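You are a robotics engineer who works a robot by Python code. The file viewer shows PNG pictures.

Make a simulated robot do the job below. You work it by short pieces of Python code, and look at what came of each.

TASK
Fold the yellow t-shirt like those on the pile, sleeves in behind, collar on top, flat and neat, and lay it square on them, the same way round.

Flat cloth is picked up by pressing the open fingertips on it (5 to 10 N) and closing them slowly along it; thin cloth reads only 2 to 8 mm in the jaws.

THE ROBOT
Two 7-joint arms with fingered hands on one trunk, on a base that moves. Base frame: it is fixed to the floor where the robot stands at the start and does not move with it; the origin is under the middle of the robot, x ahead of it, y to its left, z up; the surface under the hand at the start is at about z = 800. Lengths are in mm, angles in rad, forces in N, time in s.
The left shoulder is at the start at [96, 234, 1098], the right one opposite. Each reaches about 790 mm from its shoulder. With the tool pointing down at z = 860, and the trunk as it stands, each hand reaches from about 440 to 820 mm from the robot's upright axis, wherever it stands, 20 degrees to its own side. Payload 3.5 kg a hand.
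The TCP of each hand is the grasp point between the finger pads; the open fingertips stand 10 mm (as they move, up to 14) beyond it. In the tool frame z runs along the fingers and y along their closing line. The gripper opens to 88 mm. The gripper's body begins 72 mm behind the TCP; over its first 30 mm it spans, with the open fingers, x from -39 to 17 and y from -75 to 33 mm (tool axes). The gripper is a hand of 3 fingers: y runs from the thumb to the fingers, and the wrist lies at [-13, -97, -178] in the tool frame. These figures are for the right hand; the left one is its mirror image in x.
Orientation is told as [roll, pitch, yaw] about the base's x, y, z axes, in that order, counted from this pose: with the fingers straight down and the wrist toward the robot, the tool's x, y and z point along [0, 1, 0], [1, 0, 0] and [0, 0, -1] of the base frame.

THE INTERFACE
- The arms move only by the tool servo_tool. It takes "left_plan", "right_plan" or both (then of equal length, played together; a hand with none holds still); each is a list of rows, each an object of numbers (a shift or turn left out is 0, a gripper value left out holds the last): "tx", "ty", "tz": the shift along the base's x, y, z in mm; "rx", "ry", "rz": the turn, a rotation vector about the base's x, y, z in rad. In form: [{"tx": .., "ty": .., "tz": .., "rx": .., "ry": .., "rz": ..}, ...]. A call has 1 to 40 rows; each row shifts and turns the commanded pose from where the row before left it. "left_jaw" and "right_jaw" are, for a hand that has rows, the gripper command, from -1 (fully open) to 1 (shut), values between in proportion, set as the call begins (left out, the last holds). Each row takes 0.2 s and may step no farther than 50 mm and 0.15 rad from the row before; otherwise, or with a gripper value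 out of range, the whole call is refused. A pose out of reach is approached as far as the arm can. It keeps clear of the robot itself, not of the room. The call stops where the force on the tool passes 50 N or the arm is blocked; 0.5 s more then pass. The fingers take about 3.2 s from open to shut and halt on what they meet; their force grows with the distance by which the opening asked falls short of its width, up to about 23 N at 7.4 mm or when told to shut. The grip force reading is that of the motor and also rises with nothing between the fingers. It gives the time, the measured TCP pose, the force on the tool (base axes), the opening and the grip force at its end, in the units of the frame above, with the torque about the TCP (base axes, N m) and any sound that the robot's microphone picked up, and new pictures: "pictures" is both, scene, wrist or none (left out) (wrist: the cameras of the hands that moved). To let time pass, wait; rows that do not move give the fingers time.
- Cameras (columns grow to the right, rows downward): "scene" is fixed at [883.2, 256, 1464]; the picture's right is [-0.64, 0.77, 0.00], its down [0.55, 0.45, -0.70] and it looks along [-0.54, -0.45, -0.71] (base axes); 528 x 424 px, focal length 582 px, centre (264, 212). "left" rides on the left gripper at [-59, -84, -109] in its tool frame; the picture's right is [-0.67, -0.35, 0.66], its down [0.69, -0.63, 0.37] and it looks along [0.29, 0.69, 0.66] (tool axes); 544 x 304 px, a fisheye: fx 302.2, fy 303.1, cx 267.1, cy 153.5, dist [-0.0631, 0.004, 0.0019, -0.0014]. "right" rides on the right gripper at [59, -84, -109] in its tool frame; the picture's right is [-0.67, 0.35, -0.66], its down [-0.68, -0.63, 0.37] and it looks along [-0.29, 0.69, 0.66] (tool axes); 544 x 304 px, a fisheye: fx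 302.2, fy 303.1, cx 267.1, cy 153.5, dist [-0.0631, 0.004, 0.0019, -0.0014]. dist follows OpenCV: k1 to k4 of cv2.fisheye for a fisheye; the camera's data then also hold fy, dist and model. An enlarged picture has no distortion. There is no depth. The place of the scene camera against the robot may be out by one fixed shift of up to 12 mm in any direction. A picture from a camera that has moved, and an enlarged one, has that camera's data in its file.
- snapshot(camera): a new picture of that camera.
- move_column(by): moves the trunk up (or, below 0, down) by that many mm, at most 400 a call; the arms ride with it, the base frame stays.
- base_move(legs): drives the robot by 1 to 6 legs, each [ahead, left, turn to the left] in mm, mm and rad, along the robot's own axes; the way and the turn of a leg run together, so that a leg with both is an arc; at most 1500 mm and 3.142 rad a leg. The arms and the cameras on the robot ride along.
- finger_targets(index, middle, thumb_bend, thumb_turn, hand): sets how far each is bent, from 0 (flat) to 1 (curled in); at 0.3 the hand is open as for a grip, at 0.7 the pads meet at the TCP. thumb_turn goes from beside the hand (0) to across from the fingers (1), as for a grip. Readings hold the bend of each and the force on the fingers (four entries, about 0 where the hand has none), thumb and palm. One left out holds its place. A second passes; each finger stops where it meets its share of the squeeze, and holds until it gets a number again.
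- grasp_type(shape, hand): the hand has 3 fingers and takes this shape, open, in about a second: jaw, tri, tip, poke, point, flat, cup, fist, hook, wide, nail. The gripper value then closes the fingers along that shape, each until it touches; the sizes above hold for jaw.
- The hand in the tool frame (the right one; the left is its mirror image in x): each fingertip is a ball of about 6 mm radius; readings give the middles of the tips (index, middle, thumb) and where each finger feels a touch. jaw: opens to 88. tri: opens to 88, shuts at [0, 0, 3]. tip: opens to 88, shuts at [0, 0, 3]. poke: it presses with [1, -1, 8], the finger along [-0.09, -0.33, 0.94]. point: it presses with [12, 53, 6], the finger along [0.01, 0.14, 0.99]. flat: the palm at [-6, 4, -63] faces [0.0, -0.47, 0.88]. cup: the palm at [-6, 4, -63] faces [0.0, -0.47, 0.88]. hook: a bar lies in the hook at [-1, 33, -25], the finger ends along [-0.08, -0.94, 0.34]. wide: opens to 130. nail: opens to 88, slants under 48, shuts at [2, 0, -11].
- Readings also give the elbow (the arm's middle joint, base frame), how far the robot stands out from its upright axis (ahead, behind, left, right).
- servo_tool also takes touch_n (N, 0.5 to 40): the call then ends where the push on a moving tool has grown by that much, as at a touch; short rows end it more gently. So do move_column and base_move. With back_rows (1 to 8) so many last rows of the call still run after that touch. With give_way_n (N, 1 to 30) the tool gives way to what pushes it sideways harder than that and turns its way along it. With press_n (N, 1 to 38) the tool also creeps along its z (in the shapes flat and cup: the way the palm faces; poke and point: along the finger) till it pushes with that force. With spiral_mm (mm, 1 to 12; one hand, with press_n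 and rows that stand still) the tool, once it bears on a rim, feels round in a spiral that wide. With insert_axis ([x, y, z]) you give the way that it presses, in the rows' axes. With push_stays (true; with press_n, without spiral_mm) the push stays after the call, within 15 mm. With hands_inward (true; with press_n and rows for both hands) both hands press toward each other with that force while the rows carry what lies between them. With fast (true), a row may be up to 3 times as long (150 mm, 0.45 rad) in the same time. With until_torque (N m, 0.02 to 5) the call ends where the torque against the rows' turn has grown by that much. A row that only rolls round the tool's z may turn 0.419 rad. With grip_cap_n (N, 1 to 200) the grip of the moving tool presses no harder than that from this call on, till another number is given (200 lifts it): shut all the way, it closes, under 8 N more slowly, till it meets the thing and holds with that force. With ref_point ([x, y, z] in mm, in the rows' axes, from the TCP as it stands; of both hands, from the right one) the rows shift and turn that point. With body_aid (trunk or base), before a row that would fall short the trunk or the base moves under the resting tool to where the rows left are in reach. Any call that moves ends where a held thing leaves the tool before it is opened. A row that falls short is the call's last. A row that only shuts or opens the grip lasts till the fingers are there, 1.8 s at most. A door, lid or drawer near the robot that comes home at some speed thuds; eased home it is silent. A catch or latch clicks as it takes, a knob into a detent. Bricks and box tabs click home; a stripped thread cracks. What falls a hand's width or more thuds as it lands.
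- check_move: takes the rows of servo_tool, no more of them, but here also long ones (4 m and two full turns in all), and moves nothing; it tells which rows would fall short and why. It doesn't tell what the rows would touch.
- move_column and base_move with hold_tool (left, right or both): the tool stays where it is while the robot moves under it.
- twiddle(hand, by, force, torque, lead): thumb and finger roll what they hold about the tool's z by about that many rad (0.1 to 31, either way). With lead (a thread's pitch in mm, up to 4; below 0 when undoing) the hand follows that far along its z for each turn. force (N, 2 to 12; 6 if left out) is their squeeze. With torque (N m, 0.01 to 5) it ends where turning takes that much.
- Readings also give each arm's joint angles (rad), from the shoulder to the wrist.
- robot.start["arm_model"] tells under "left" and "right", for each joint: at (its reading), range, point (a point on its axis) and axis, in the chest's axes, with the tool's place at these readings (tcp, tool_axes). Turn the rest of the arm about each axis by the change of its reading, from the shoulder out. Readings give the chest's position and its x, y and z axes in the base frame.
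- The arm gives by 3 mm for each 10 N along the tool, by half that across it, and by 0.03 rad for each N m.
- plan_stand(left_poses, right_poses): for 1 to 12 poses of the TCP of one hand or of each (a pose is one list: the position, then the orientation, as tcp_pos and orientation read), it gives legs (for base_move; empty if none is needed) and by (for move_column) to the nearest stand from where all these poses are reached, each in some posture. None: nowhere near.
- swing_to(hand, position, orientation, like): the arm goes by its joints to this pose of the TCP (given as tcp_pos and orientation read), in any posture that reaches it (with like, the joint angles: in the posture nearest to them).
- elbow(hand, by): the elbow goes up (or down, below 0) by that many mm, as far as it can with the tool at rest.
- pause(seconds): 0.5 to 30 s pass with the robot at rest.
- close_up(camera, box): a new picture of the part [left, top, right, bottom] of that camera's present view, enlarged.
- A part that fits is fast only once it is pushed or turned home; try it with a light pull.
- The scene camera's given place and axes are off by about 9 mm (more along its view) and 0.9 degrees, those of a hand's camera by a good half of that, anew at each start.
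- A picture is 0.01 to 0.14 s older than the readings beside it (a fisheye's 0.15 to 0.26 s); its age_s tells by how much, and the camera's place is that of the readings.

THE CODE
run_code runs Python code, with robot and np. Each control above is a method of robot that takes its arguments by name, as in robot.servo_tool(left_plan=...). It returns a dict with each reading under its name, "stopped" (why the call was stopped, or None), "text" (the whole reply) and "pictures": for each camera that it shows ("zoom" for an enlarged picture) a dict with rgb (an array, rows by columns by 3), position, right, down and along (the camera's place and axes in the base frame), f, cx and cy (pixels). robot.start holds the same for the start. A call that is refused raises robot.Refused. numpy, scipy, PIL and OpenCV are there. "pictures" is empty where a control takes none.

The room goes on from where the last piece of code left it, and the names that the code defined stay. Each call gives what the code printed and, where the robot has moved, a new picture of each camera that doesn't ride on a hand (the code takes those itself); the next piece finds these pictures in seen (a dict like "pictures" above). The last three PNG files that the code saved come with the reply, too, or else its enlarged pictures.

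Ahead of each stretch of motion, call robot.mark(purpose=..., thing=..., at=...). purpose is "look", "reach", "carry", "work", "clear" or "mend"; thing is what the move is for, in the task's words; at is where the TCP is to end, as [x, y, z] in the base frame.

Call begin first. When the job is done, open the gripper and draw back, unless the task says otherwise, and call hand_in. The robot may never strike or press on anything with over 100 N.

Request:
begin()

```text
The code runs in /workdir/runs/start0.
time_s: 0.0
left_tcp_pos: [538.6, 208.1, 1100.4]
left_orientation: [0.0, 0.002, 0.0]
left_wrist_force: [0.0, 0.0, 0.0]
left_ft_torque: [0.0, 0.0, 0.0]
left_width: 87.7
left_grasp_force: 0.1
left_shape: jaw
left_bend: [0.3, 0.3, 0.3, 0.97]
left_finger forces: [0.0, 0.0, 0.0, 0.0, 0.0, 0.0]
left_fingertips: [[-4.8, 49.5, 1.5], [8.8, 49.7, 3.0], [0.0, -50.5, 1.2]]
left_joint angles: [1.58, 1.19, -0.674, 1.906, 2.016, -2.142, 1.716]
left_elbow: [313.0, 440.0, 1143.0]
right_tcp_pos: [533.2, -220.8, 1106.2]
right_orientation: [0.0, 0.002, 0.0]
right_wrist_force: [0.0, 0.0, 0.0]
right_ft_torque: [0.0, 0.0, 0.0]
right_width: 87.7
right_grasp_force: 0.1
right_shape: jaw
right_bend: [0.3, 0.3, 0.3, 0.97]
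right_finger forces: [0.1, 0.0, 0.0, 0.0, 0.0, 0.1]
right_fingertips: [[4.9, 49.0, 1.9], [-8.3, 49.7, 3.3], [-0.1, -50.8, 1.6]]
right_joint angles: [2.025, 1.415, -1.292, 1.934, -2.15, 1.674, -2.635]
right_elbow: [262.0, -456.0, 1223.0]
trunk travel left (down, up): [-171.0, 283.0]
robot x, y, heading: [-2.9, -1.9, -0.001]
stands out: [600.0, 230.0, 510.0, 520.0]
chest position: [37.6, -0.1, 1090.8]
chest axes: [[0.9769, 0.0, -0.2138], [0.0, 1.0, 0.0001], [0.2138, -0.0001, 0.9769]]
at 0 s; pictures: scene
```

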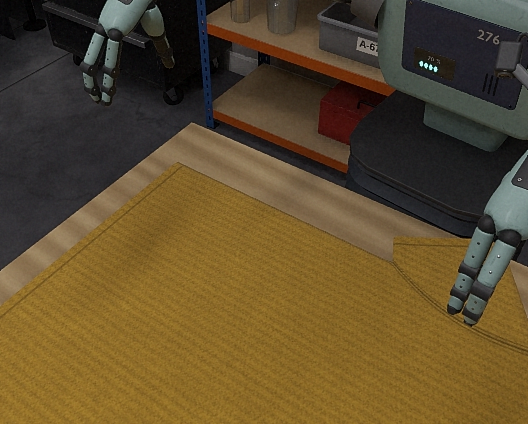

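```python
from PIL import Image
import cv2, json
print(robot.start.keys())
print({k:v for k,v in robot.start['pictures']['scene'].items() if k!='rgb'})
L=robot.snapshot(camera='left'); R=robot.snapshot(camera='right')
print(L['text'])
for n,p in (('left',L),('right',R)):
    c=p['pictures'][n]
    print({k:v for k,v in c.items() if k!='rgb'})
    Image.fromarray(c['rgb']).resize((1088,608),Image.LANCZOS).save(f'{n}0.png')
print(robot.start['arm_model'])
```

```text
dict_keys(['stopped', 'text', 'time_s', 'left_tcp_pos', 'left_orientation', 'left_wrist_force', 'left_ft_torque', 'left_width', 'left_grasp_force', 'left_shape', 'left_bend', 'left_finger forces', 'left_fingertips', 'left_joint angles', 'left_elbow', 'right_tcp_pos', 'right_orientation', 'right_wrist_force', 'right_ft_torque', 'right_width', 'right_grasp_force', 'right_shape', 'right_bend', 'right_finger forces', 'right_fingertips', 'right_joint angles', 'right_elbow', 'trunk travel left (down, up)', 'robot x, y, heading', 'stands out', 'chest position', 'chest axes', 'pictures', 'arm_model'])
{'position': array([ 883.2,  256. , 1464. ]), 'right': array([-0.635 ,  0.7725,  0.    ]), 'down': array([ 0.5493,  0.4515, -0.7031]), 'along': array([-0.5432, -0.4465, -0.7111]), 'f': 582.5, 'cx': 264.0, 'cy': 212.0, 'age_s': 0.099}
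taken
{'position': array([ 454.7,  148.4, 1209.7]), 'right': array([-0.3495, -0.6696, -0.6554]), 'down': array([-0.629 ,  0.6861, -0.3654]), 'along': array([ 0.6944,  0.2845, -0.661 ]), 'f': 302.2, 'cx': 267.1, 'cy': 153.5, 'fy': 303.1, 'dist': array([-0.0631,  0.004 ,  0.0019, -0.0014]), 'model': 'fisheye', 'age_s': 0.236}
{'position': array([ 449.6, -162.4, 1216.3]), 'right': array([ 0.348 , -0.671 ,  0.6548]), 'down': array([-0.6309, -0.6842, -0.3658]), 'along': array([ 0.6934, -0.2858, -0.6614]), 'f': 302.2, 'cx': 267.1, 'cy': 153.5, 'fy': 303.1, 'dist': array([-0.0631,  0.004 ,  0.0019, -0.0014]), 'model': 'fisheye', 'age_s': 0.209}
{'left': {'at': [1.57917, 1.19031, -0.67405, 1.9066, 2.01533, -2.14152, 1.71601], 'range': [[-1.15192, 2.96706], [-0.40143, 2.56563], [-2.56563, 2.56563], [0.03491, 2.51327], [-2.86234, 2.86234], [-2.86234, 2.86234], [-3.00197, 3.00197]], 'point': [[35.6, 173.1, 0.5], [55.5, 234.5, 19.8], [112.2, 301.5, 41.2], [258.4, 440.1, 109.5], [302.3, 379.8, 169.8], [349.4, 220.9, 271.4], [391.3, 220.9, 235.7]], 'axis': [[0.0011, -0.9554, -0.2955], [-0.0119, -0.2954, 0.9553], [-0.6283, -0.741, -0.237], [0.6152, -0.2868, -0.7344], [-0.2426, 0.8174, -0.5224], [-0.9369, 0.1251, -0.3266], [-0.7603, 0.0, 0.6496]], 'slides': [False, False, False, False, False, False, False], 'tcp': [482.5, 208.2, 118.7], 'tool_axes': [[-0.0001, 1.0, -0.0001], [0.9763, 0.0001, 0.2163], [0.2163, -0.0001, -0.9763]]}, 'right': {'at': [2.02388, 1.41616, -1.29119, 1.93313, -2.15007, 1.67307, -2.63632], 'range': [[-1.15192, 2.96706], [-0.40143, 2.56563], [-2.56563, 2.56563], [0.03491, 2.51327], [-2.86234, 2.86234], [-2.86234, 2.86234], [-3.00197, 3.00197]], 'point': [[35.6, -172.9, 0.6], [53.4, -231.9, 28.0], [89.0, -304.3, 68.7], [190.7, -456.2, 177.5], [251.2, -395.5, 220.6],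 [342.9, -233.4, 276.0], [384.7, -233.4, 240.3]], 'axis': [[-0.0011, -0.9553, 0.2956], [0.4411, -0.2658, -0.8572], [0.3931, -0.8015, 0.4507], [-0.6465, 0.1076, 0.7553], [0.472, 0.8342, 0.2852], [0.1082, 0.7582, -0.643], [0.7601, 0.0001, -0.6498]], 'slides': [False, False, False, False, False, False, False], 'tcp': [475.9, -220.6, 123.3], 'tool_axes': [[0.0005, 1.0, 0.0008], [0.9764, -0.0007, 0.216], [0.216, 0.0007, -0.9764]]}}
at 0 s; pictures: left0.png, right0.png
```

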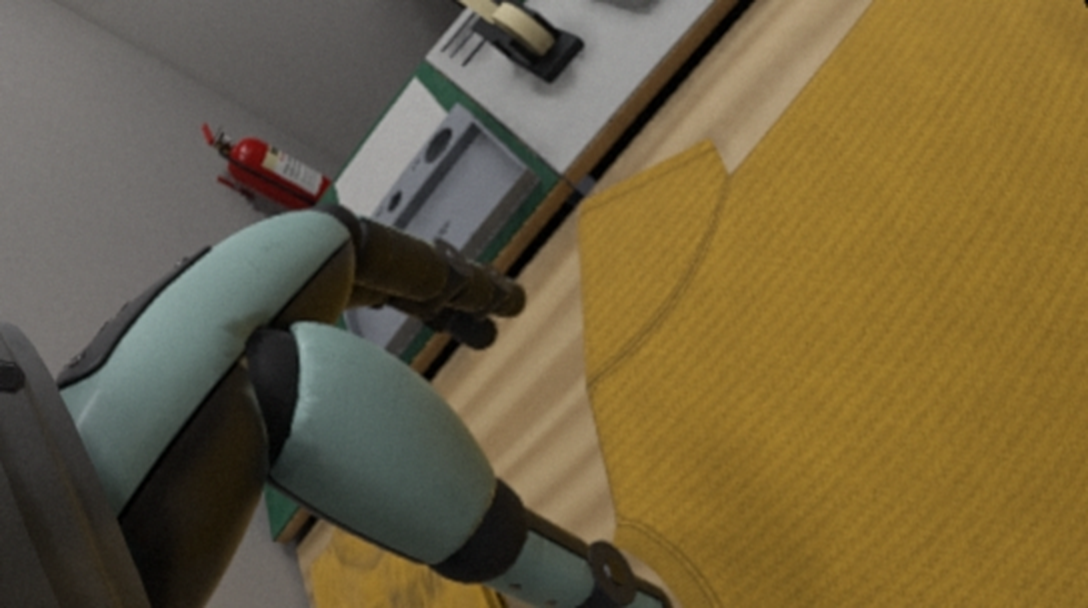

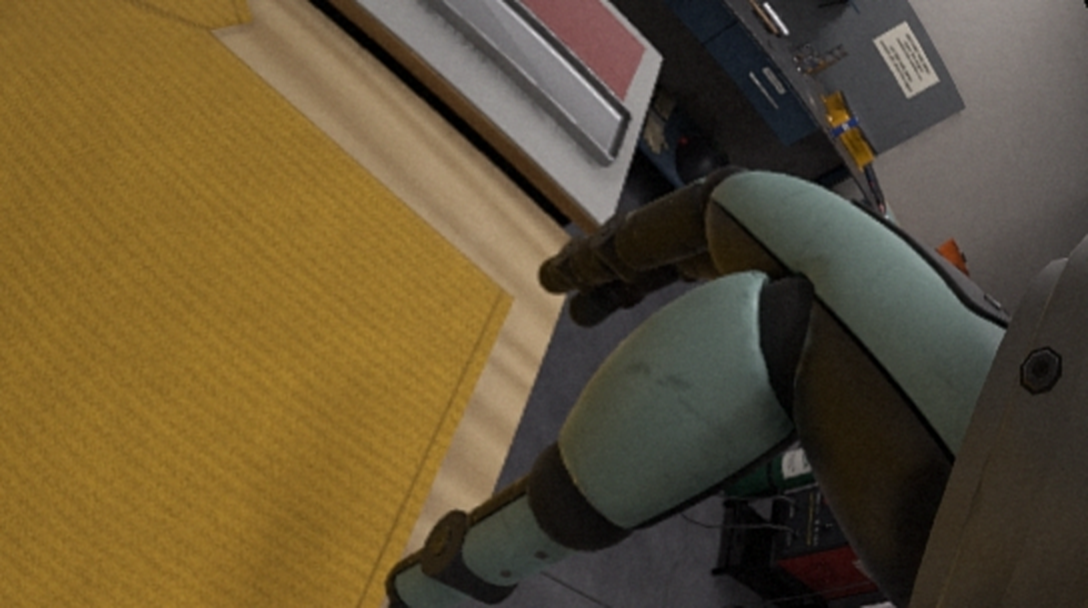

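```python
def project(c,P):
    P=np.asarray(P,float); d=P-np.array(c['position'])
    x=d@np.array(c['right']); y=d@np.array(c['down']); z=d@np.array(c['along'])
    if c.get('model')=='fisheye':
        r=np.hypot(x,y)+1e-9; th=np.arctan2(r,z); k=c['dist']
        td=th*(1+k[0]*th**2+k[1]*th**4+k[2]*th**6+k[3]*th**8)
        u=c['cx']+c['f']*td*x/r; v=c['cy']+c['fy']*td*y/r
        bad=th>1.3
    else:
        u=c['cx']+c['f']*x/z; v=c['cy']+c.get('fy',c['f'])*y/z; bad=z<=0
    u=np.where(bad,-1e4,u); v=np.where(bad,-1e4,v)
    return np.stack([u,v],-1)
def ray(c,u,v):
    a=(u-c['cx'])/c['f']; b=(v-c['cy'])/c.get('fy',c['f'])
    if c.get('model')=='fisheye':
        td=np.hypot(a,b); th=td; k=c['dist']
        for i in range(20):
            th=td/(1+k[0]*th**2+k[1]*th**4+k[2]*th**6+k[3]*th**8)
        s=np.sin(th)/max(td,1e-9); d=np.array([a*s,b*s,np.cos(th)])
    else: d=np.array([a,b,1.])
    D=d[0]*np.array(c['right'])+d[1]*np.array(c['down'])+d[2]*np.array(c['along'])
    return D/np.linalg.norm(D)
def hit(c,u,v,z=800):
    D=ray(c,u,v); p=np.array(c['position']); return p+D*(z-p[2])/D[2]
def ortho(c,xr=(200,1200),yr=(-600,1000),z=800,s=1.0,grid=100):
    xs=np.arange(xr[1],xr[0],-1/s); ys=np.arange(yr[1],yr[0],-1/s)
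    X,Y=np.meshgrid(xs,ys,indexing='ij')
    uv=project(c,np.stack([X,Y,np.full_like(X,z)],-1)).astype(np.float32)
    im=cv2.remap(np.ascontiguousarray(c['rgb']),uv[...,0],uv[...,1],cv2.INTER_CUBIC,borderValue=(0,0,0))
    if grid: im=drawgrid(im,xr,yr,s,grid)
    return im
def drawgrid(im,xr,yr,s,grid):
    im=im.copy(); ov=im.copy()
    for x in range(int(np.ceil(xr[0]/grid)*grid),int(xr[1])+1,grid):
        r=int(round((xr[1]-x)*s)); cv2.line(ov,(0,r),(im.shape[1],r),(255,255,255),1)
    for y in range(int(np.ceil(yr[0]/grid)*grid),int(yr[1])+1,grid):
        r=int(round((yr[1]-y)*s)); cv2.line(ov,(r,0),(r,im.shape[0]),(255,255,255),1)
    im=cv2.addWeighted(im,0.75,ov,0.25,0)
    for x in range(int(np.ceil(xr[0]/grid)*grid),int(xr[1])+1,grid):
        r=int(round((xr[1]-x)*s)); cv2.putText(im,str(x),(2,r-2),0,0.4,(0,255,255),1)
    for y in range(int(np.ceil(yr[0]/grid)*grid),int(yr[1])+1,grid):
        r=int(round((yr[1]-y)*s)); cv2.putText(im,str(y),(r+2,12),0,0.4,(0,255,255),1)
    return im
def save(im,n): Image.fromarray(im).save(n)
S0=robot.start['pictures']['scene']; L0=L['pictures']['left']; R0=R['pictures']['right']
for n,c in (('oS',S0),('oL',L0),('oR',R0)):
    save(ortho(c,s=0.7),n+'.png')
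```

```text
at 0 s; pictures: oS.png, oL.png, oR.png
```

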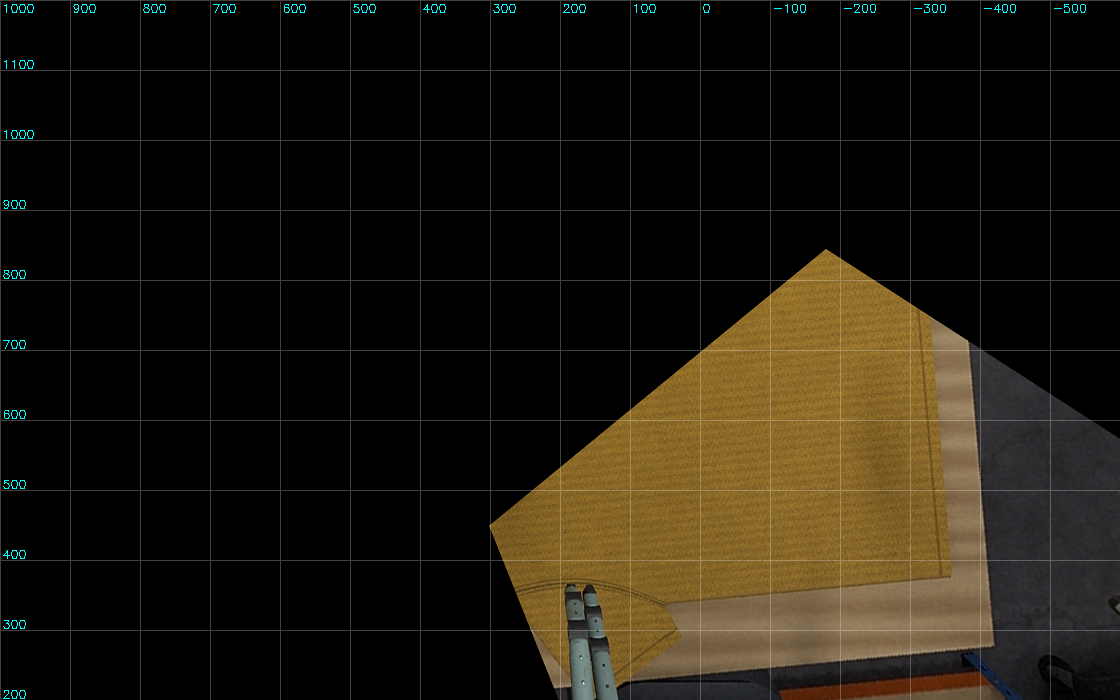

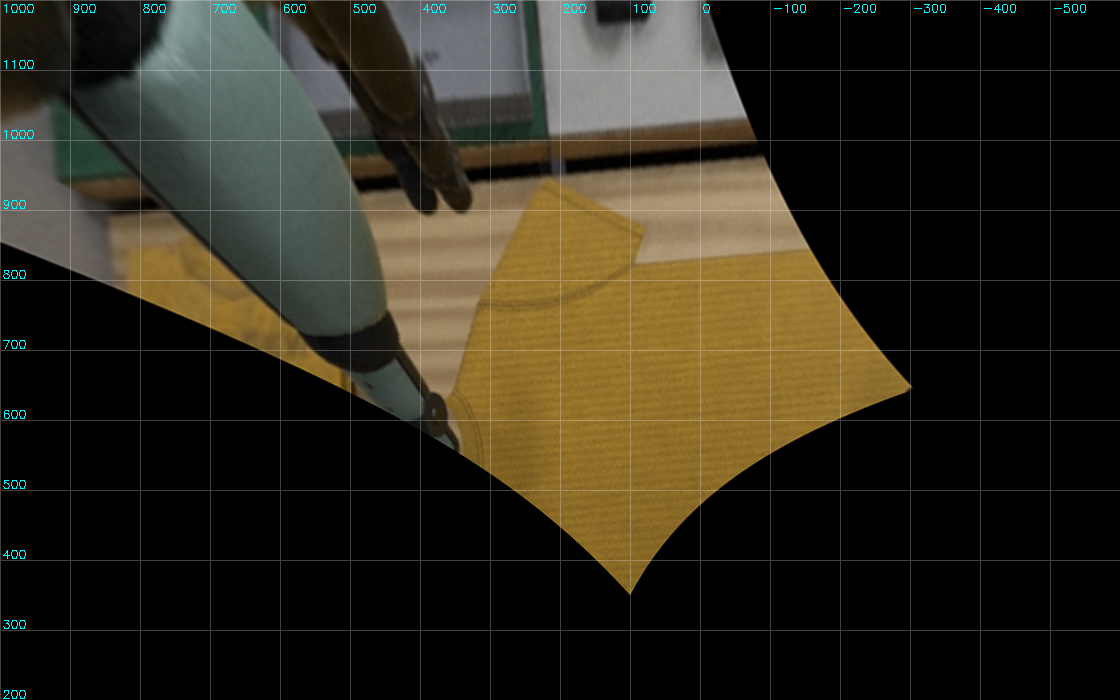

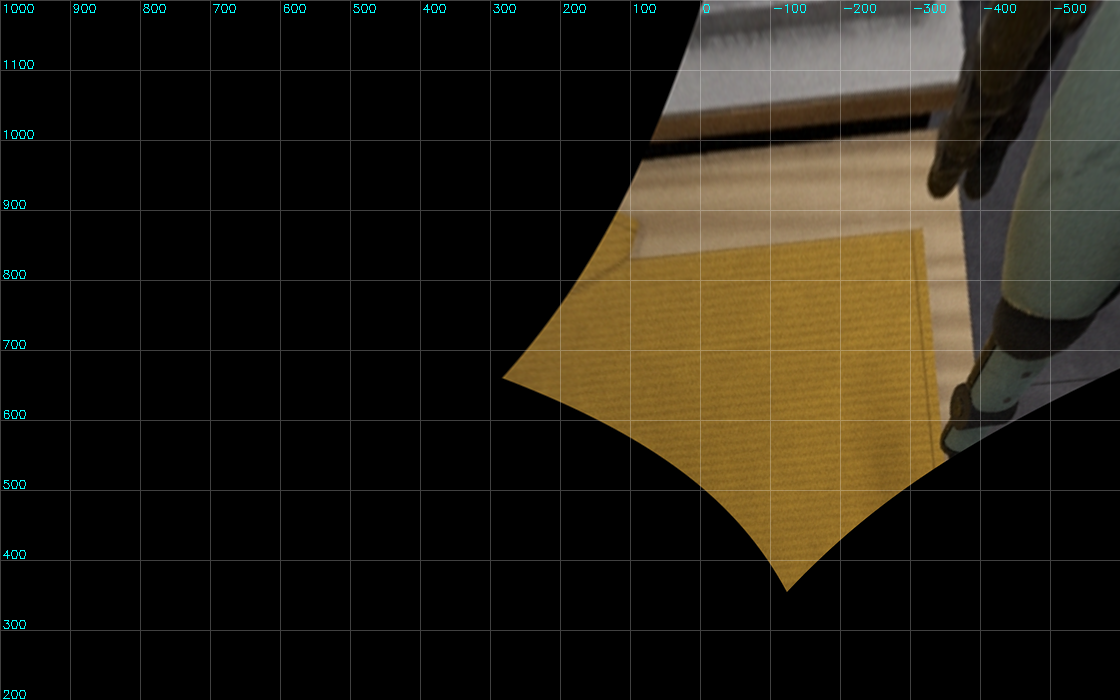

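```python
z1=robot.close_up(camera='left',box=[130,230,270,304])['pictures']['zoom']
z2=robot.close_up(camera='left',box=[260,200,400,304])['pictures']['zoom']
save(z1['rgb'],'z1.png'); save(z2['rgb'],'z2.png'); print(z1['rgb'].shape,{k:v for k,v in z1.items() if k!='rgb'})
```

```text
(544, 544, 3) {'position': array([ 454.7,  148.4, 1209.7]), 'right': array([-0.3495, -0.6696, -0.6554]), 'down': array([-0.629 ,  0.6861, -0.3654]), 'along': array([ 0.6944,  0.2845, -0.661 ]), 'f': 954.1, 'cx': 533.8, 'cy': -144.1, 'age_s': 0.236}
at 0 s; pictures: z1.png, z2.png
```

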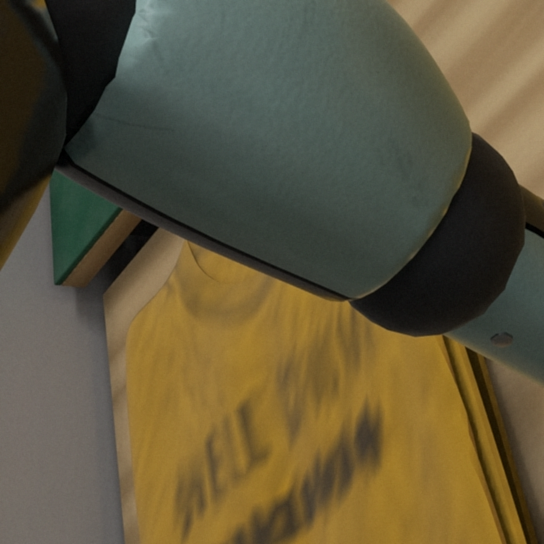

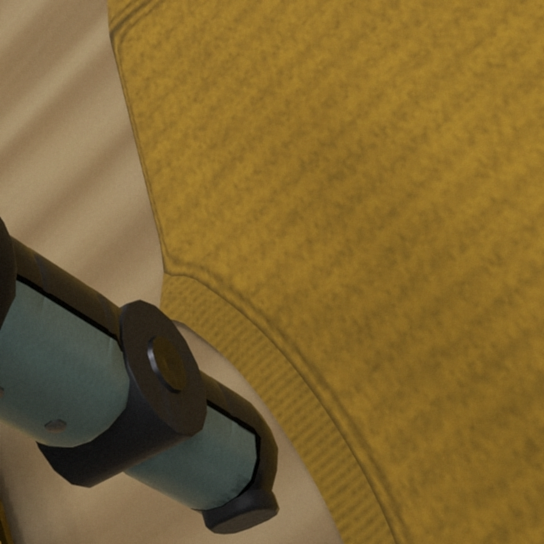

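```python
from scipy.spatial.transform import Rotation as Rot
R0m=np.array([[0,1,0],[1,0,0],[0,0,-1]],float).T
def Rm(o): return Rot.from_euler('xyz',o).as_matrix()@R0m
st=robot.start
camT={}
for h,c in (('left',L0),('right',R0)):
    Rt=Rm(st[h+'_orientation']); p=np.array(st[h+'_tcp_pos'])
    camT[h]=dict(position=Rt.T@(c['position']-p),right=Rt.T@c['right'],down=Rt.T@c['down'],along=Rt.T@c['along'])
print(camT)
def simcam(h,p,o):
    Rt=Rm(o); c=dict(L0 if h=='left' else R0); t=camT[h]
    c['position']=np.array(p)+Rt@t['position']
    for k in('right','down','along'): c[k]=Rt@t[k]
    return c
def showsim(h,p,o,polys):
    c=simcam(h,p,o); im=c['rgb'].copy()
    for P in polys:
        P=np.array(P,float); Q=np.concatenate([np.linspace(P[i],P[(i+1)%len(P)],10) for i in range(len(P))])
        cv2.polylines(im,[project(c,Q).astype(np.int32)],True,(255,0,0),1)
    return im
pile=[[440,470,830],[850,500,830],[820,820,830],[420,780,830]]
collar=[[450,280,800],[650,300,800],[650,360,800],[450,340,800]]
ims=[]
for p,o in (([540,400,1150],[0,0,1.2]),([540,500,1150],[0,0.3,1.2]),([520,560,1150],[0,0.5,0.9]),([500,600,1150],[0,0.5,0.6]),([540,450,1150],[0.3,0.4,0.9]),([540,450,1150],[0.6,0.4,0.4])):
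    ims.append(showsim('left',p,o,[pile,collar]))
save(np.vstack([np.hstack(ims[0:2]),np.hstack(ims[2:4]),np.hstack(ims[4:6])]),'sim.png')
state=dict(robot.start)
def upd(r):
    for k,v in r.items():
        if k not in('pictures',): state[k]=v
    return r
def row_to(h,p,o,p0=None,o0=None):
    p0=np.array(state[h+'_tcp_pos'] if p0 is None else p0); o0=state[h+'_orientation'] if o0 is None else o0
    d=np.array(p)-p0; rv=Rot.from_matrix(Rm(o)@Rm(o0).T).as_rotvec()
    return dict(tx=float(d[0]),ty=float(d[1]),tz=float(d[2]),rx=float(rv[0]),ry=float(rv[1]),rz=float(rv[2]))
for p,o in (([800,250,808],[0,0,0]),([900,200,808],[0,0,0]),([900,200,808],[0,-0.4,0]),([300,200,808],[0,0,0]),([380,250,808],[0,0,0])):
    print(p,o,robot.check_move(left_plan=[row_to('left',p,o)])['text'])
for p,o in (([850,-290,808],[0,0,0]),([390,-330,808],[0,0,0])):
    print(p,o,robot.check_move(right_plan=[row_to('right',p,o)])['text'])
```

```text
{'left': {'position': array([ -59.7       ,  -84.11843205, -109.13198151]), 'right': array([-0.6696    , -0.3481885 ,  0.65609769]), 'down': array([ 0.6861    , -0.62826794,  0.36665727]), 'along': array([0.2845    , 0.69572061, 0.65960988])}, 'right': {'position': array([  58.4       ,  -83.82003265, -109.93257991]), 'right': array([-0.671     ,  0.3466897 , -0.65549469]), 'down': array([-0.6842    , -0.63016714,  0.36706107]), 'along': array([-0.2858    ,  0.69472141,  0.66001188])}}
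[800, 250, 808] [0, 0, 0] left hand would fall short: row 1 (row 1: the arm is stretched; short by 34.0 mm and 0.0 rad; the last pose is in reach with the trunk moved by -150.0 mm; with body_aid the robot looks for a place from which the rows are in reach)
left fingertips at the last pose, as now bent (base frame): [[848.0, 245.0, 808.0], [849.0, 259.0, 807.0], [749.0, 250.0, 808.0]]
[900, 200, 808] [0, 0, 0] left hand would fall short: row 1 (row 1: the arm is stretched; short by 149.0 mm and 0.0 rad; no clear posture reaches the last pose from here; it does with the base 100.0 mm ahead and 0.0 to the left and the trunk moved by -150.0; with body_aid the robot looks for a place from which the rows are in reach)
left fingertips at the last pose, as now bent (base frame): [[948.0, 195.0, 808.0], [949.0, 209.0, 807.0], [849.0, 200.0, 808.0]]
[900, 200, 808] [0, -0.4, 0] left hand would fall short: row 1 (row 1: the arm is stretched; short by 93.0 mm and 0.07 rad; the last pose is in reach with the trunk moved by -150.0 mm; with body_aid the robot looks for a place from which the rows are in reach)
left fingertips at the last pose, as now bent (base frame): [[945.0, 195.0, 827.0], [946.0, 209.0, 826.0], [853.0, 200.0, 789.0]]
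[300, 200, 808] [0, 0, 0] left hand would fall short: row 1 (row 1: joint 4 at its end (1 is at the shoulder); short by 192.0 mm and 0.0 rad; the last pose is in reach with the trunk moved by 100.0 mm; with body_aid the robot looks for a place from which the rows are in reach)
left fingertips at the last pose, as now bent (base frame): [[348.0, 195.0, 808.0], [349.0, 209.0, 807.0], [249.0, 200.0, 808.0]]
[380, 250, 808] [0, 0, 0] left hand would fall short: row 1 (row 1: joint 4 at its end (1 is at the shoulder); short by 60.0 mm and 0.0 rad; another posture of the arm reaches the last pose; with body_aid the robot looks for a place from which the rows are in reach)
left fingertips at the last pose, as now bent (base frame): [[428.0, 245.0, 808.0], [429.0, 259.0, 807.0], [329.0, 250.0, 808.0]]
[850, -290, 808] [0, 0, 0] right hand would fall short: row 1 (row 1: joint 7 at its end (1 is at the shoulder); short by 120.0 mm and 0.0 rad; the last pose is in reach with the trunk moved by -150.0 mm; with body_aid the robot looks for a place from which the rows are in reach)
right fingertips at the last pose, as now bent (base frame): [[898.0, -285.0, 808.0], [899.0, -299.0, 807.0], [799.0, -290.0, 808.0]]
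[390, -330, 808] [0, 0, 0] every row is in reach
right fingertips at the last pose, as now bent (base frame): [[438.0, -325.0, 808.0], [439.0, -339.0, 807.0], [339.0, -330.0, 808.0]]
at 0 s; pictures: scene, sim.png
```

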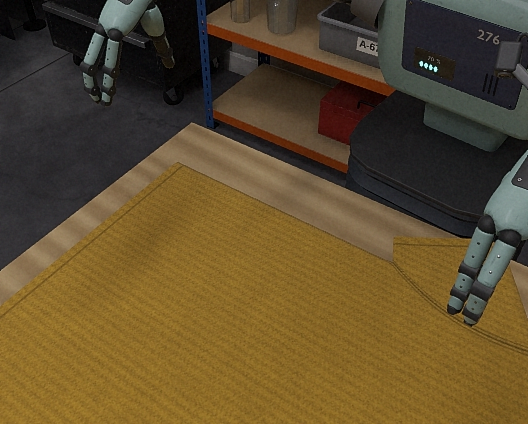

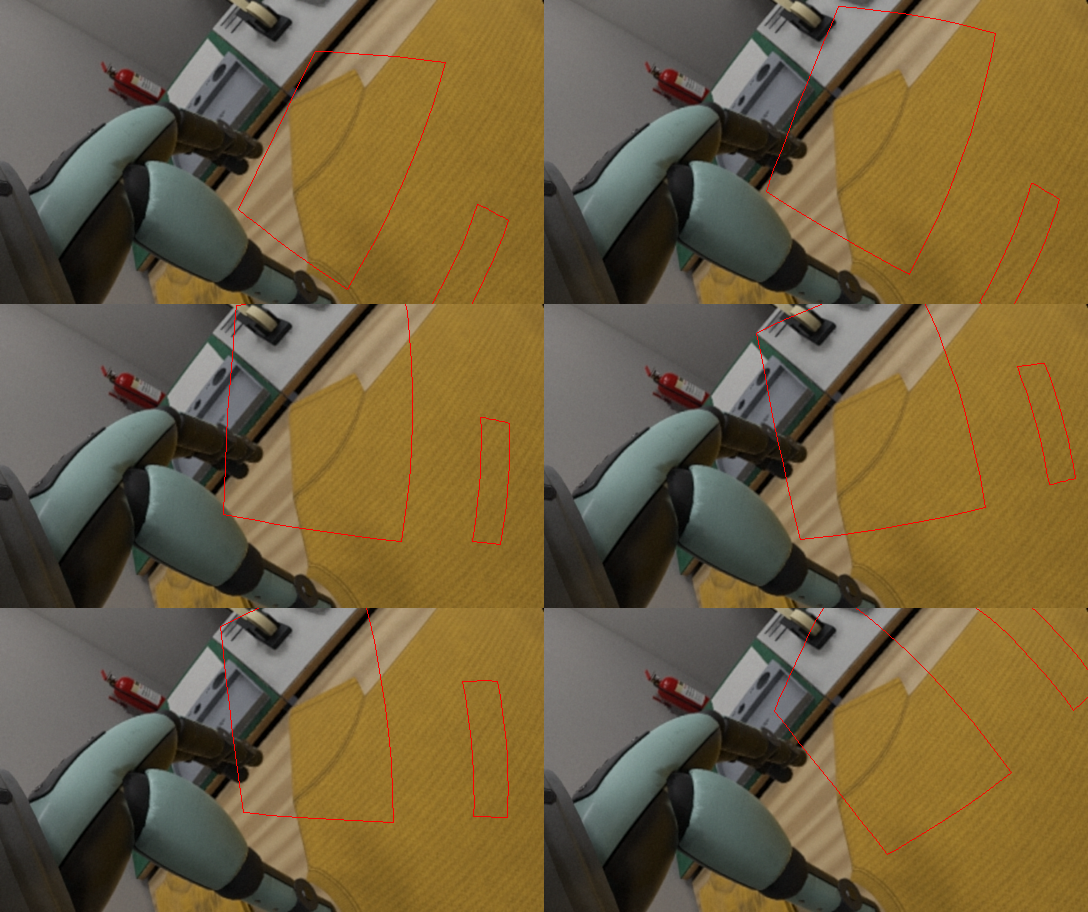

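```python
def seg_rows(p0,o0,p1,o1,n=None,step=45,astep=0.13):
    d=np.array(p1,float)-np.array(p0,float); rv=Rot.from_matrix(Rm(o1)@Rm(o0).T).as_rotvec()
    if n is None: n=max(1,int(np.ceil(max(np.linalg.norm(d)/step,np.linalg.norm(rv)/astep))))
    return [dict(tx=float(d[0]/n),ty=float(d[1]/n),tz=float(d[2]/n),rx=float(rv[0]/n),ry=float(rv[1]/n),rz=float(rv[2]/n)) for i in range(n)]
def cur(h): return np.array(state[h+'_tcp_pos'],float),np.array(state[h+'_orientation'],float)
ims=[]
for p,o in (([560,480,1160],[0,0.15,1.3]),([540,520,1160],[0,0.2,1.15])):
    ims.append(showsim('left',p,o,[pile,collar]))
    print(robot.check_move(left_plan=seg_rows(*cur('left'),p,o))['text'])
save(np.hstack(ims),'sim.png')
```

```text
every row is in reach
left fingertips at the last pose, as now bent (base frame): [[576.0, 525.0, 1152.0], [563.0, 529.0, 1151.0], [545.0, 432.0, 1168.0]]
every row is in reach
left fingertips at the last pose, as now bent (base frame): [[563.0, 562.0, 1150.0], [551.0, 568.0, 1149.0], [519.0, 475.0, 1170.0]]
at 0 s; pictures: scene, sim.png
```

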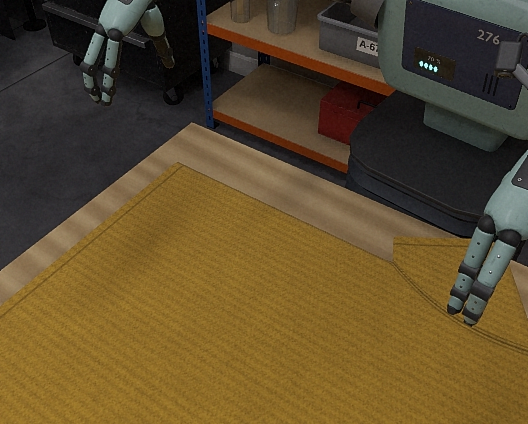

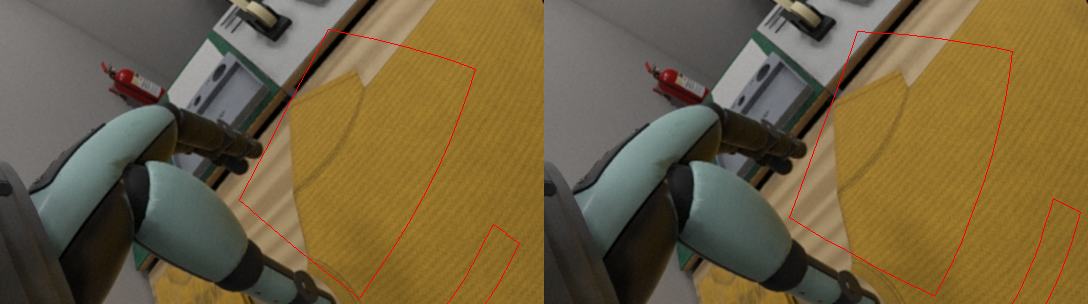

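```python
p,o=[550,500,1170],[0,0.25,1.15]
robot.mark(purpose='look',thing='pile of folded t-shirts',at=p)
r=upd(robot.servo_tool(left_plan=seg_rows(*cur('left'),p,o)))
print(r['text'])
L1=robot.snapshot(camera='left')['pictures']['left']
S1=robot.snapshot(camera='scene')['pictures']['scene']
save(cv2.resize(L1['rgb'],None,fx=2,fy=2,interpolation=cv2.INTER_CUBIC),'l.png')
save(ortho(L1,xr=(200,1000),yr=(200,1000),s=1.2),'oL.png')
```

```text
time_s: 2.5
left_tcp_pos: [549.8, 501.8, 1169.8]
left_orientation: [0.002, 0.253, 1.148]
left_wrist_force: [-0.6, -2.1, 0.6]
left_ft_torque: [0.25, -0.12, -0.04]
left_width: 87.7
left_grasp_force: 0.1
left_shape: jaw
left_bend: [0.3, 0.3, 0.3, 0.97]
left_finger forces: [0.0, 0.1, 0.0, 0.1, 0.0, 0.0]
left_fingertips: [[-4.8, 49.5, 1.5], [8.8, 49.7, 3.0], [0.0, -50.5, 1.2]]
left_joint angles: [1.927, 1.377, -1.058, 0.99, 2.26, -2.611, 2.115]
left_elbow: [272.0, 453.0, 1213.0]
right_tcp_pos: [533.1, -220.3, 1106.0]
right_orientation: [0.0, 0.004, 0.0]
right_wrist_force: [-0.2, 1.0, -0.4]
right_ft_torque: [-0.14, -0.06, -0.17]
right_width: 87.7
right_grasp_force: 0.0
right_shape: jaw
right_bend: [0.3, 0.3, 0.3, 0.97]
right_finger forces: [0.0, 0.0, 0.0, 0.0, 0.0, 0.1]
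right_fingertips: [[4.9, 49.0, 1.9], [-8.3, 49.7, 3.3], [-0.1, -50.8, 1.6]]
right_joint angles: [2.021, 1.415, -1.292, 1.934, -2.15, 1.672, -2.635]
right_elbow: [262.0, -456.0, 1224.0]
left joints allow a turn about the tool's z of: [1.745, -0.698]
trunk travel left (down, up): [-171.0, 283.0]
robot x, y, heading: [-2.9, -1.9, -0.001]
stands out: [600.0, 230.0, 570.0, 520.0]
chest position: [37.6, 0.5, 1091.3]
chest axes: [[0.977, -0.0001, -0.2133], [0.0, 1.0, -0.0005], [0.2133, 0.0005, 0.977]]
at 2 s; pictures: scene, l.png, oL.png
```

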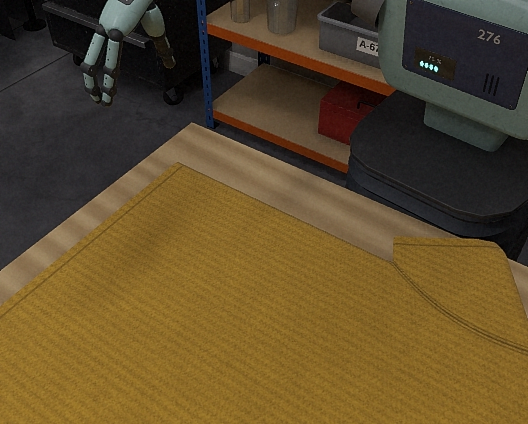

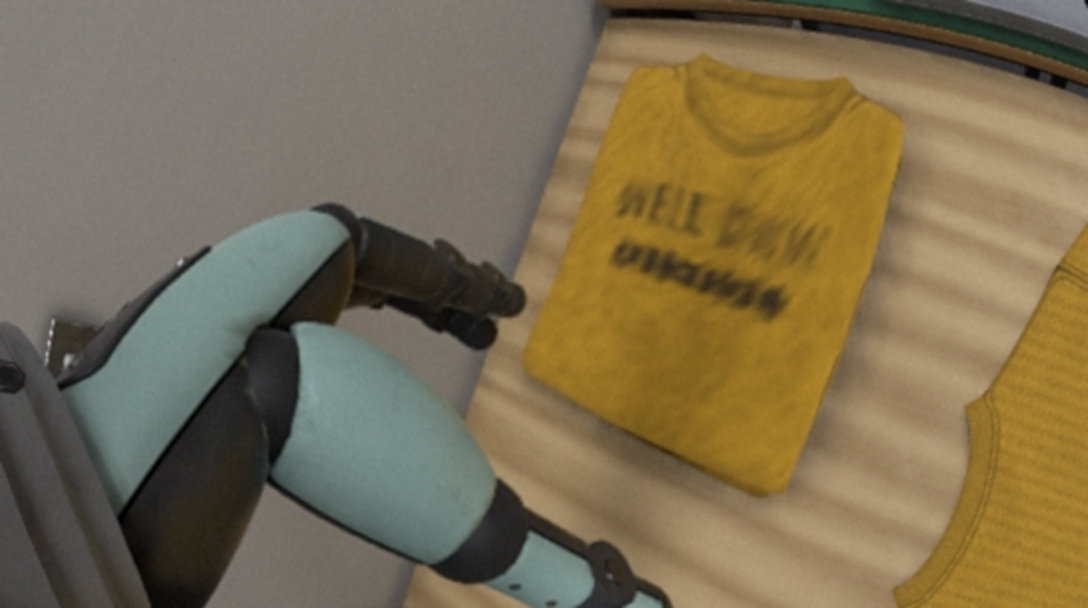

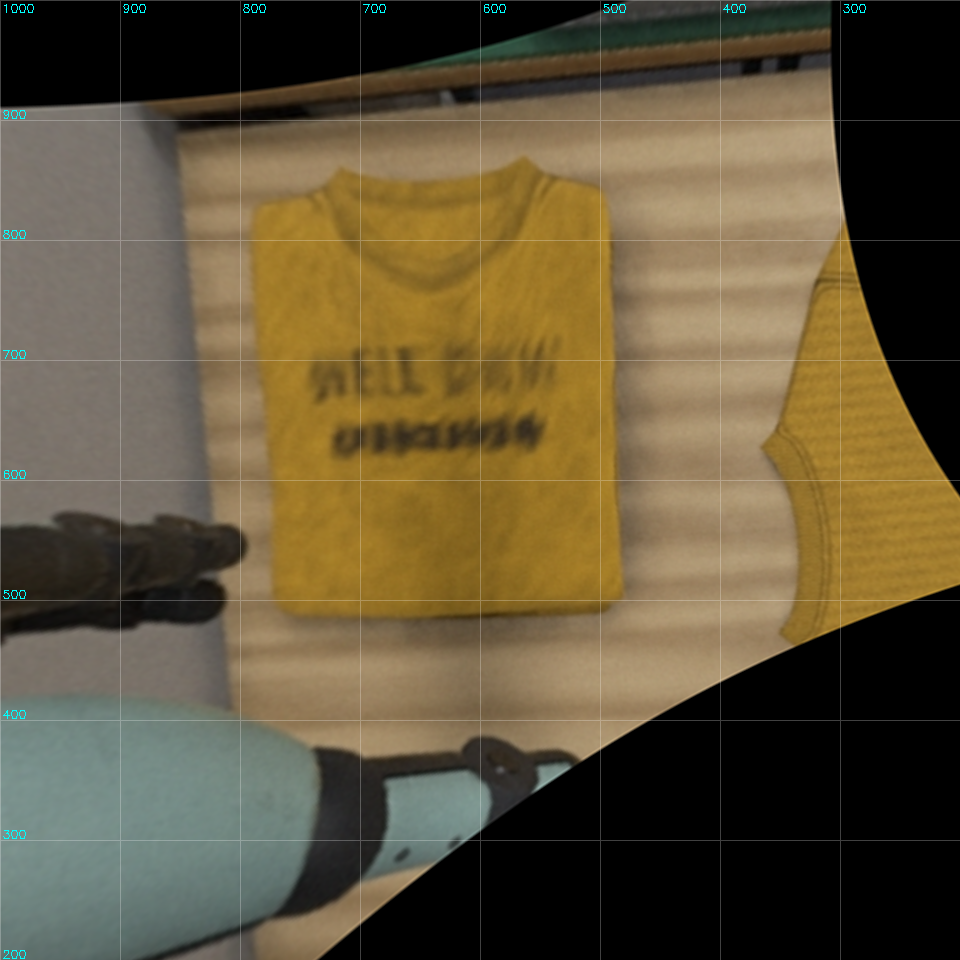

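```python
zp=robot.close_up(camera='left',box=[250,15,470,260])['pictures']['zoom']
save(zp['rgb'],'z1.png'); print(zp['rgb'].shape)
# plane sweep between the first close-up and this one
ims=[]
for z in (820,835,850,865):
    a=ortho(z1,xr=(560,880),yr=(470,820),z=z,s=1,grid=0); b=ortho(zp,xr=(560,880),yr=(470,820),z=z,s=1,grid=0)
    ims.append(np.vstack([a,b]))
save(np.hstack(ims),'sw.png')
zw=robot.close_up(camera='left',box=[0,0,320,304])['pictures']['zoom']; save(zw['rgb'],'z2.png')
```

```text
(544, 544, 3)
at 2 s; pictures: z1.png, sw.png, z2.png
```

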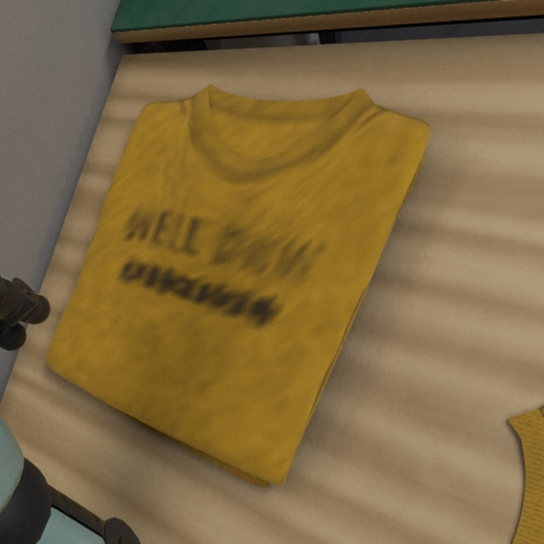

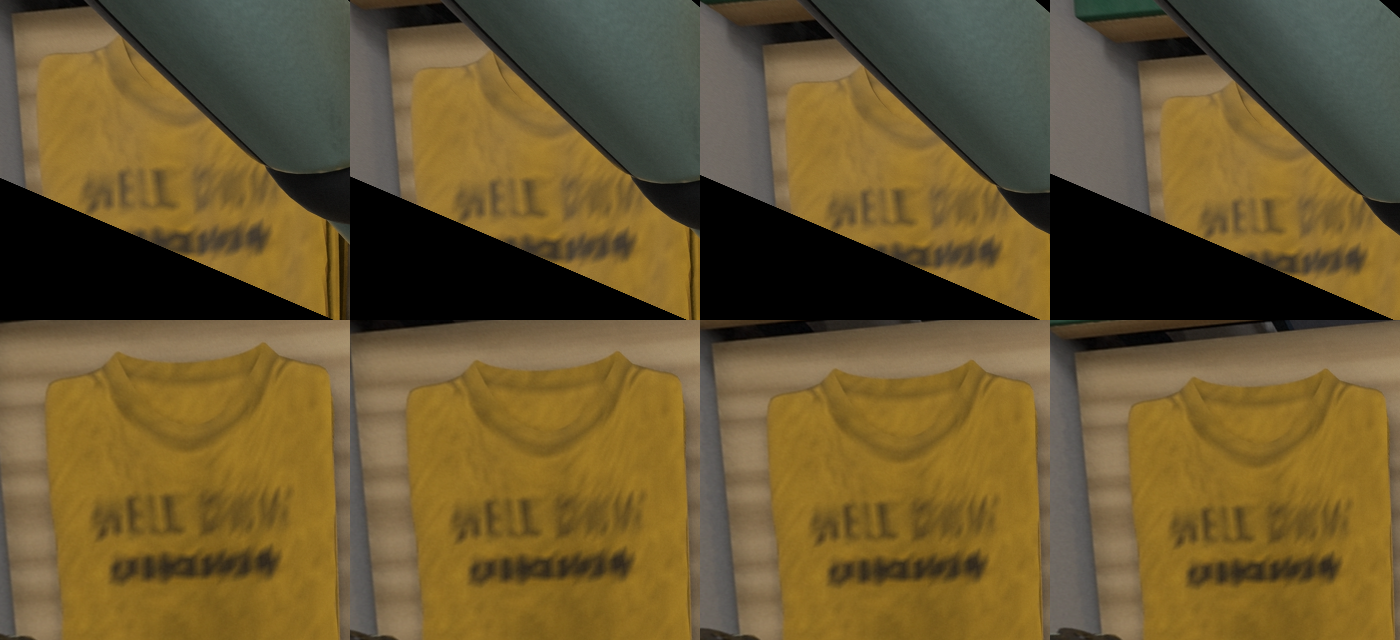

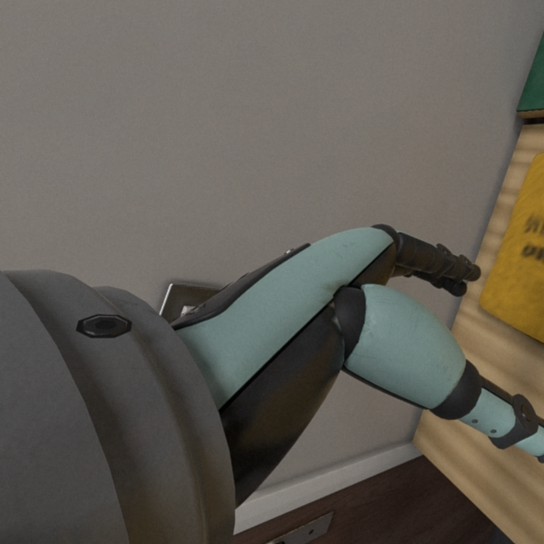

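```python
za=robot.close_up(camera='scene',box=[380,210,528,330])['pictures']['zoom']; save(za['rgb'],'z1.png')
zb=robot.close_up(camera='scene',box=[140,110,240,200])['pictures']['zoom']; save(zb['rgb'],'z2.png')
zc=robot.close_up(camera='right',box=[215,100,305,190])['pictures']['zoom']; save(zc['rgb'],'z3.png')
```

```text
at 2 s; pictures: z1.png, z2.png, z3.png
```

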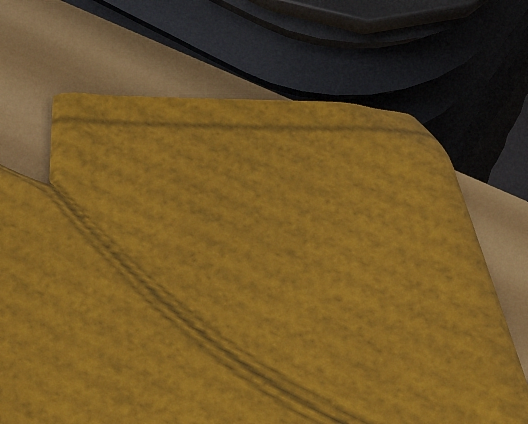

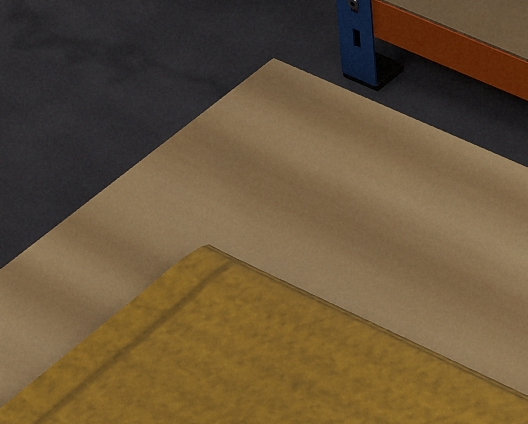

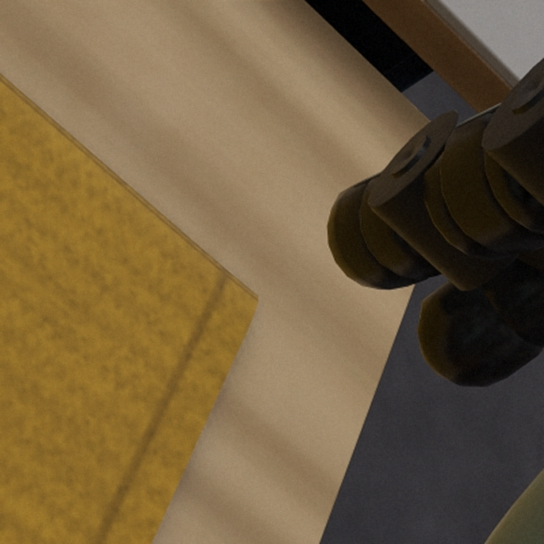

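```python
zs=robot.close_up(camera='scene',box=[310,40,528,260])['pictures']['zoom']
im=(255*(zs['rgb']/255.)**0.55).astype(np.uint8); save(cv2.resize(im,None,fx=2,fy=2,interpolation=cv2.INTER_CUBIC),'z1.png'); print(zs['rgb'].shape)
print('near hem',hit(zb,207,245,802),'table corner',hit(zb,275,58))
print('near armpit',hit(za,50,184,802),'near sl low',hit(za,54,93,802),'edge',hit(za,292,100),hit(za,528,201))
print('far hem',hit(zc,259,298,802))
for n,(u,v) in dict(armpit=(731,175),sllow=(711,139),sltip=(579,209),seam=(587,388),collar=(613,524)).items(): print('L0',n,hit(L0,u/2-.25,v/2-.25,802))
for n,(u,v) in dict(armpit=(212,31),sllow=(251,23),hem=(515,297)).items(): print('R0',n,hit(R0,u/2-.25,v/2-.25,802))
for n,(u,v) in dict(seam=(1057,267),collar=(965,407),collarn=(894,590),tc=(607,18)).items(): print('L1',n,hit(L1,u/2-.25,v/2-.25,802))
def tri(obs):
    A=np.zeros((3,3)); b=np.zeros(3)
    for c,u,v in obs:
        d=ray(c,u,v); M=np.eye(3)-np.outer(d,d); A+=M; b+=M@c['position']
    P=np.linalg.solve(A,b); return P.round(1),[np.linalg.norm(np.cross(P-c['position'],ray(c,u,v))).round(1) for c,u,v in obs]
print('table corner',tri([(z1,104,293),(zp,122,55)]))
print('collar tip pile',tri([(z1,186,240),(zp,211,84)]))
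print('collar',tri([(L0,306.2,261.7),(L1,482.2,203.2)]))
for y in(0,):
    for uv in ((463,140),(440,140),(400,180)):
        d=ray(S1,*uv); print(uv,S1['position']+d*(y-S1['position'][1])/d[1])
for pit in (0,-0.1,-0.2,-0.3):
  for x in (860,880,900,920):
    print(x,pit,robot.plan_stand(left_poses=[[x,205,808,0,pit,0]])['text'][:200])
```

```text
(424, 528, 3)
near hem [ 378.14129107 -353.78342606  802.        ] table corner [ 277.79080865 -417.04146671  800.        ]
near armpit [337.22547331  52.66917471 802.        ] near sl low [291.48247978  27.62506645 802.        ] edge [227.63405318 108.90058329 800.        ] [217.56075177 210.02682461 800.        ]
far hem [ 872.02748932 -317.74575208  802.        ]
L0 armpit [820.33914327  93.96550764 802.        ]
L0 sllow [870.75242067  79.10631839 802.        ]
L0 sltip [939.26034576 224.90473506 802.        ]
L0 seam [762.60453938 317.36933647 802.        ]
L0 collar [641.56299455 355.78433763 802.        ]
R0 armpit [831.38584379  97.91861536 802.        ]
R0 sllow [878.11305629  84.94954151 802.        ]
R0 hem [ 874.04899374 -316.78519859  802.        ]
L1 seam [765.26966892 319.80317727 802.        ]
L1 collar [626.94687907 365.85682801 802.        ]
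L1 collarn [473.5221217  349.65054816 802.        ]
L1 tc [888.03385126 852.08384473 802.        ]
table corner (array([896.8, 860. , 788.8]), [np.float64(2.8), np.float64(2.8)])
collar tip pile (array([849.8, 705.2, 815.7]), [np.float64(1.4), np.float64(1.4)])
collar (array([634.9, 361.1, 799. ]), [np.float64(8.8), np.float64(8.8)])
(463, 140) [ -5.96980919   0.         793.71936911]
(440, 140) [118.76156077   0.         869.75134238]
(400, 180) [248.23622468   0.         872.29101294]
860 0 legs: [[75.0, 75.0, 0.0], [0.0, 0.0, -0.524]]
by: 0.0
880 0 legs: [[75.0, 75.0, 0.0], [0.0, 0.0, -0.524]]
by: 0.0
900 0 legs: [[75.0, 75.0, 0.0], [0.0, 0.0, -0.524]]
by: 0.0
920 0 legs: [[75.0, 0.0, 0.0], [0.0, 0.0, -1.047]]
by: 0.0
860 -0.1 legs: [[75.0, 75.0, 0.0], [0.0, 0.0, -0.524]]
by: 0.0
880 -0.1 legs: [[75.0, 75.0, 0.0], [0.0, 0.0, -0.524]]
by: 0.0
900 -0.1 legs: [[75.0, 75.0, 0.0], [0.0, 0.0, -0.524]]
by: 0.0
920 -0.1 legs: [[75.0, 75.0, 0.0], [0.0, 0.0, -0.524]]
by: 0.0
860 -0.2 legs: [[75.0, 75.0, 0.0], [0.0, 0.0, -0.524]]
by: 0.0
880 -0.2 legs: [[75.0, 75.0, 0.0], [0.0, 0.0, -0.524]]
by: 0.0
900 -0.2 legs: [[75.0, 75.0, 0.0], [0.0, 0.0, -0.524]]
by: 0.0
920 -0.2 legs: [[75.0, 75.0, 0.0], [0.0, 0.0, -0.524]]
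by: 0.0
860 -0.3 legs: [[75.0, 0.0, 0.0], [0.0, 0.0, -0.524]]
by: 0.0
880 -0.3 legs: [[75.0, 75.0, 0.0], [0.0, 0.0, -0.524]]
by: 0.0
900 -0.3 legs: [[75.0, 75.0, 0.0], [0.0, 0.0, -0.524]]
by: 0.0
920 -0.3 legs: [[75.0, 75.0, 0.0], [0.0, 0.0, -0.524]]
by: 0.0
at 2 s; pictures: scene, z1.png
```

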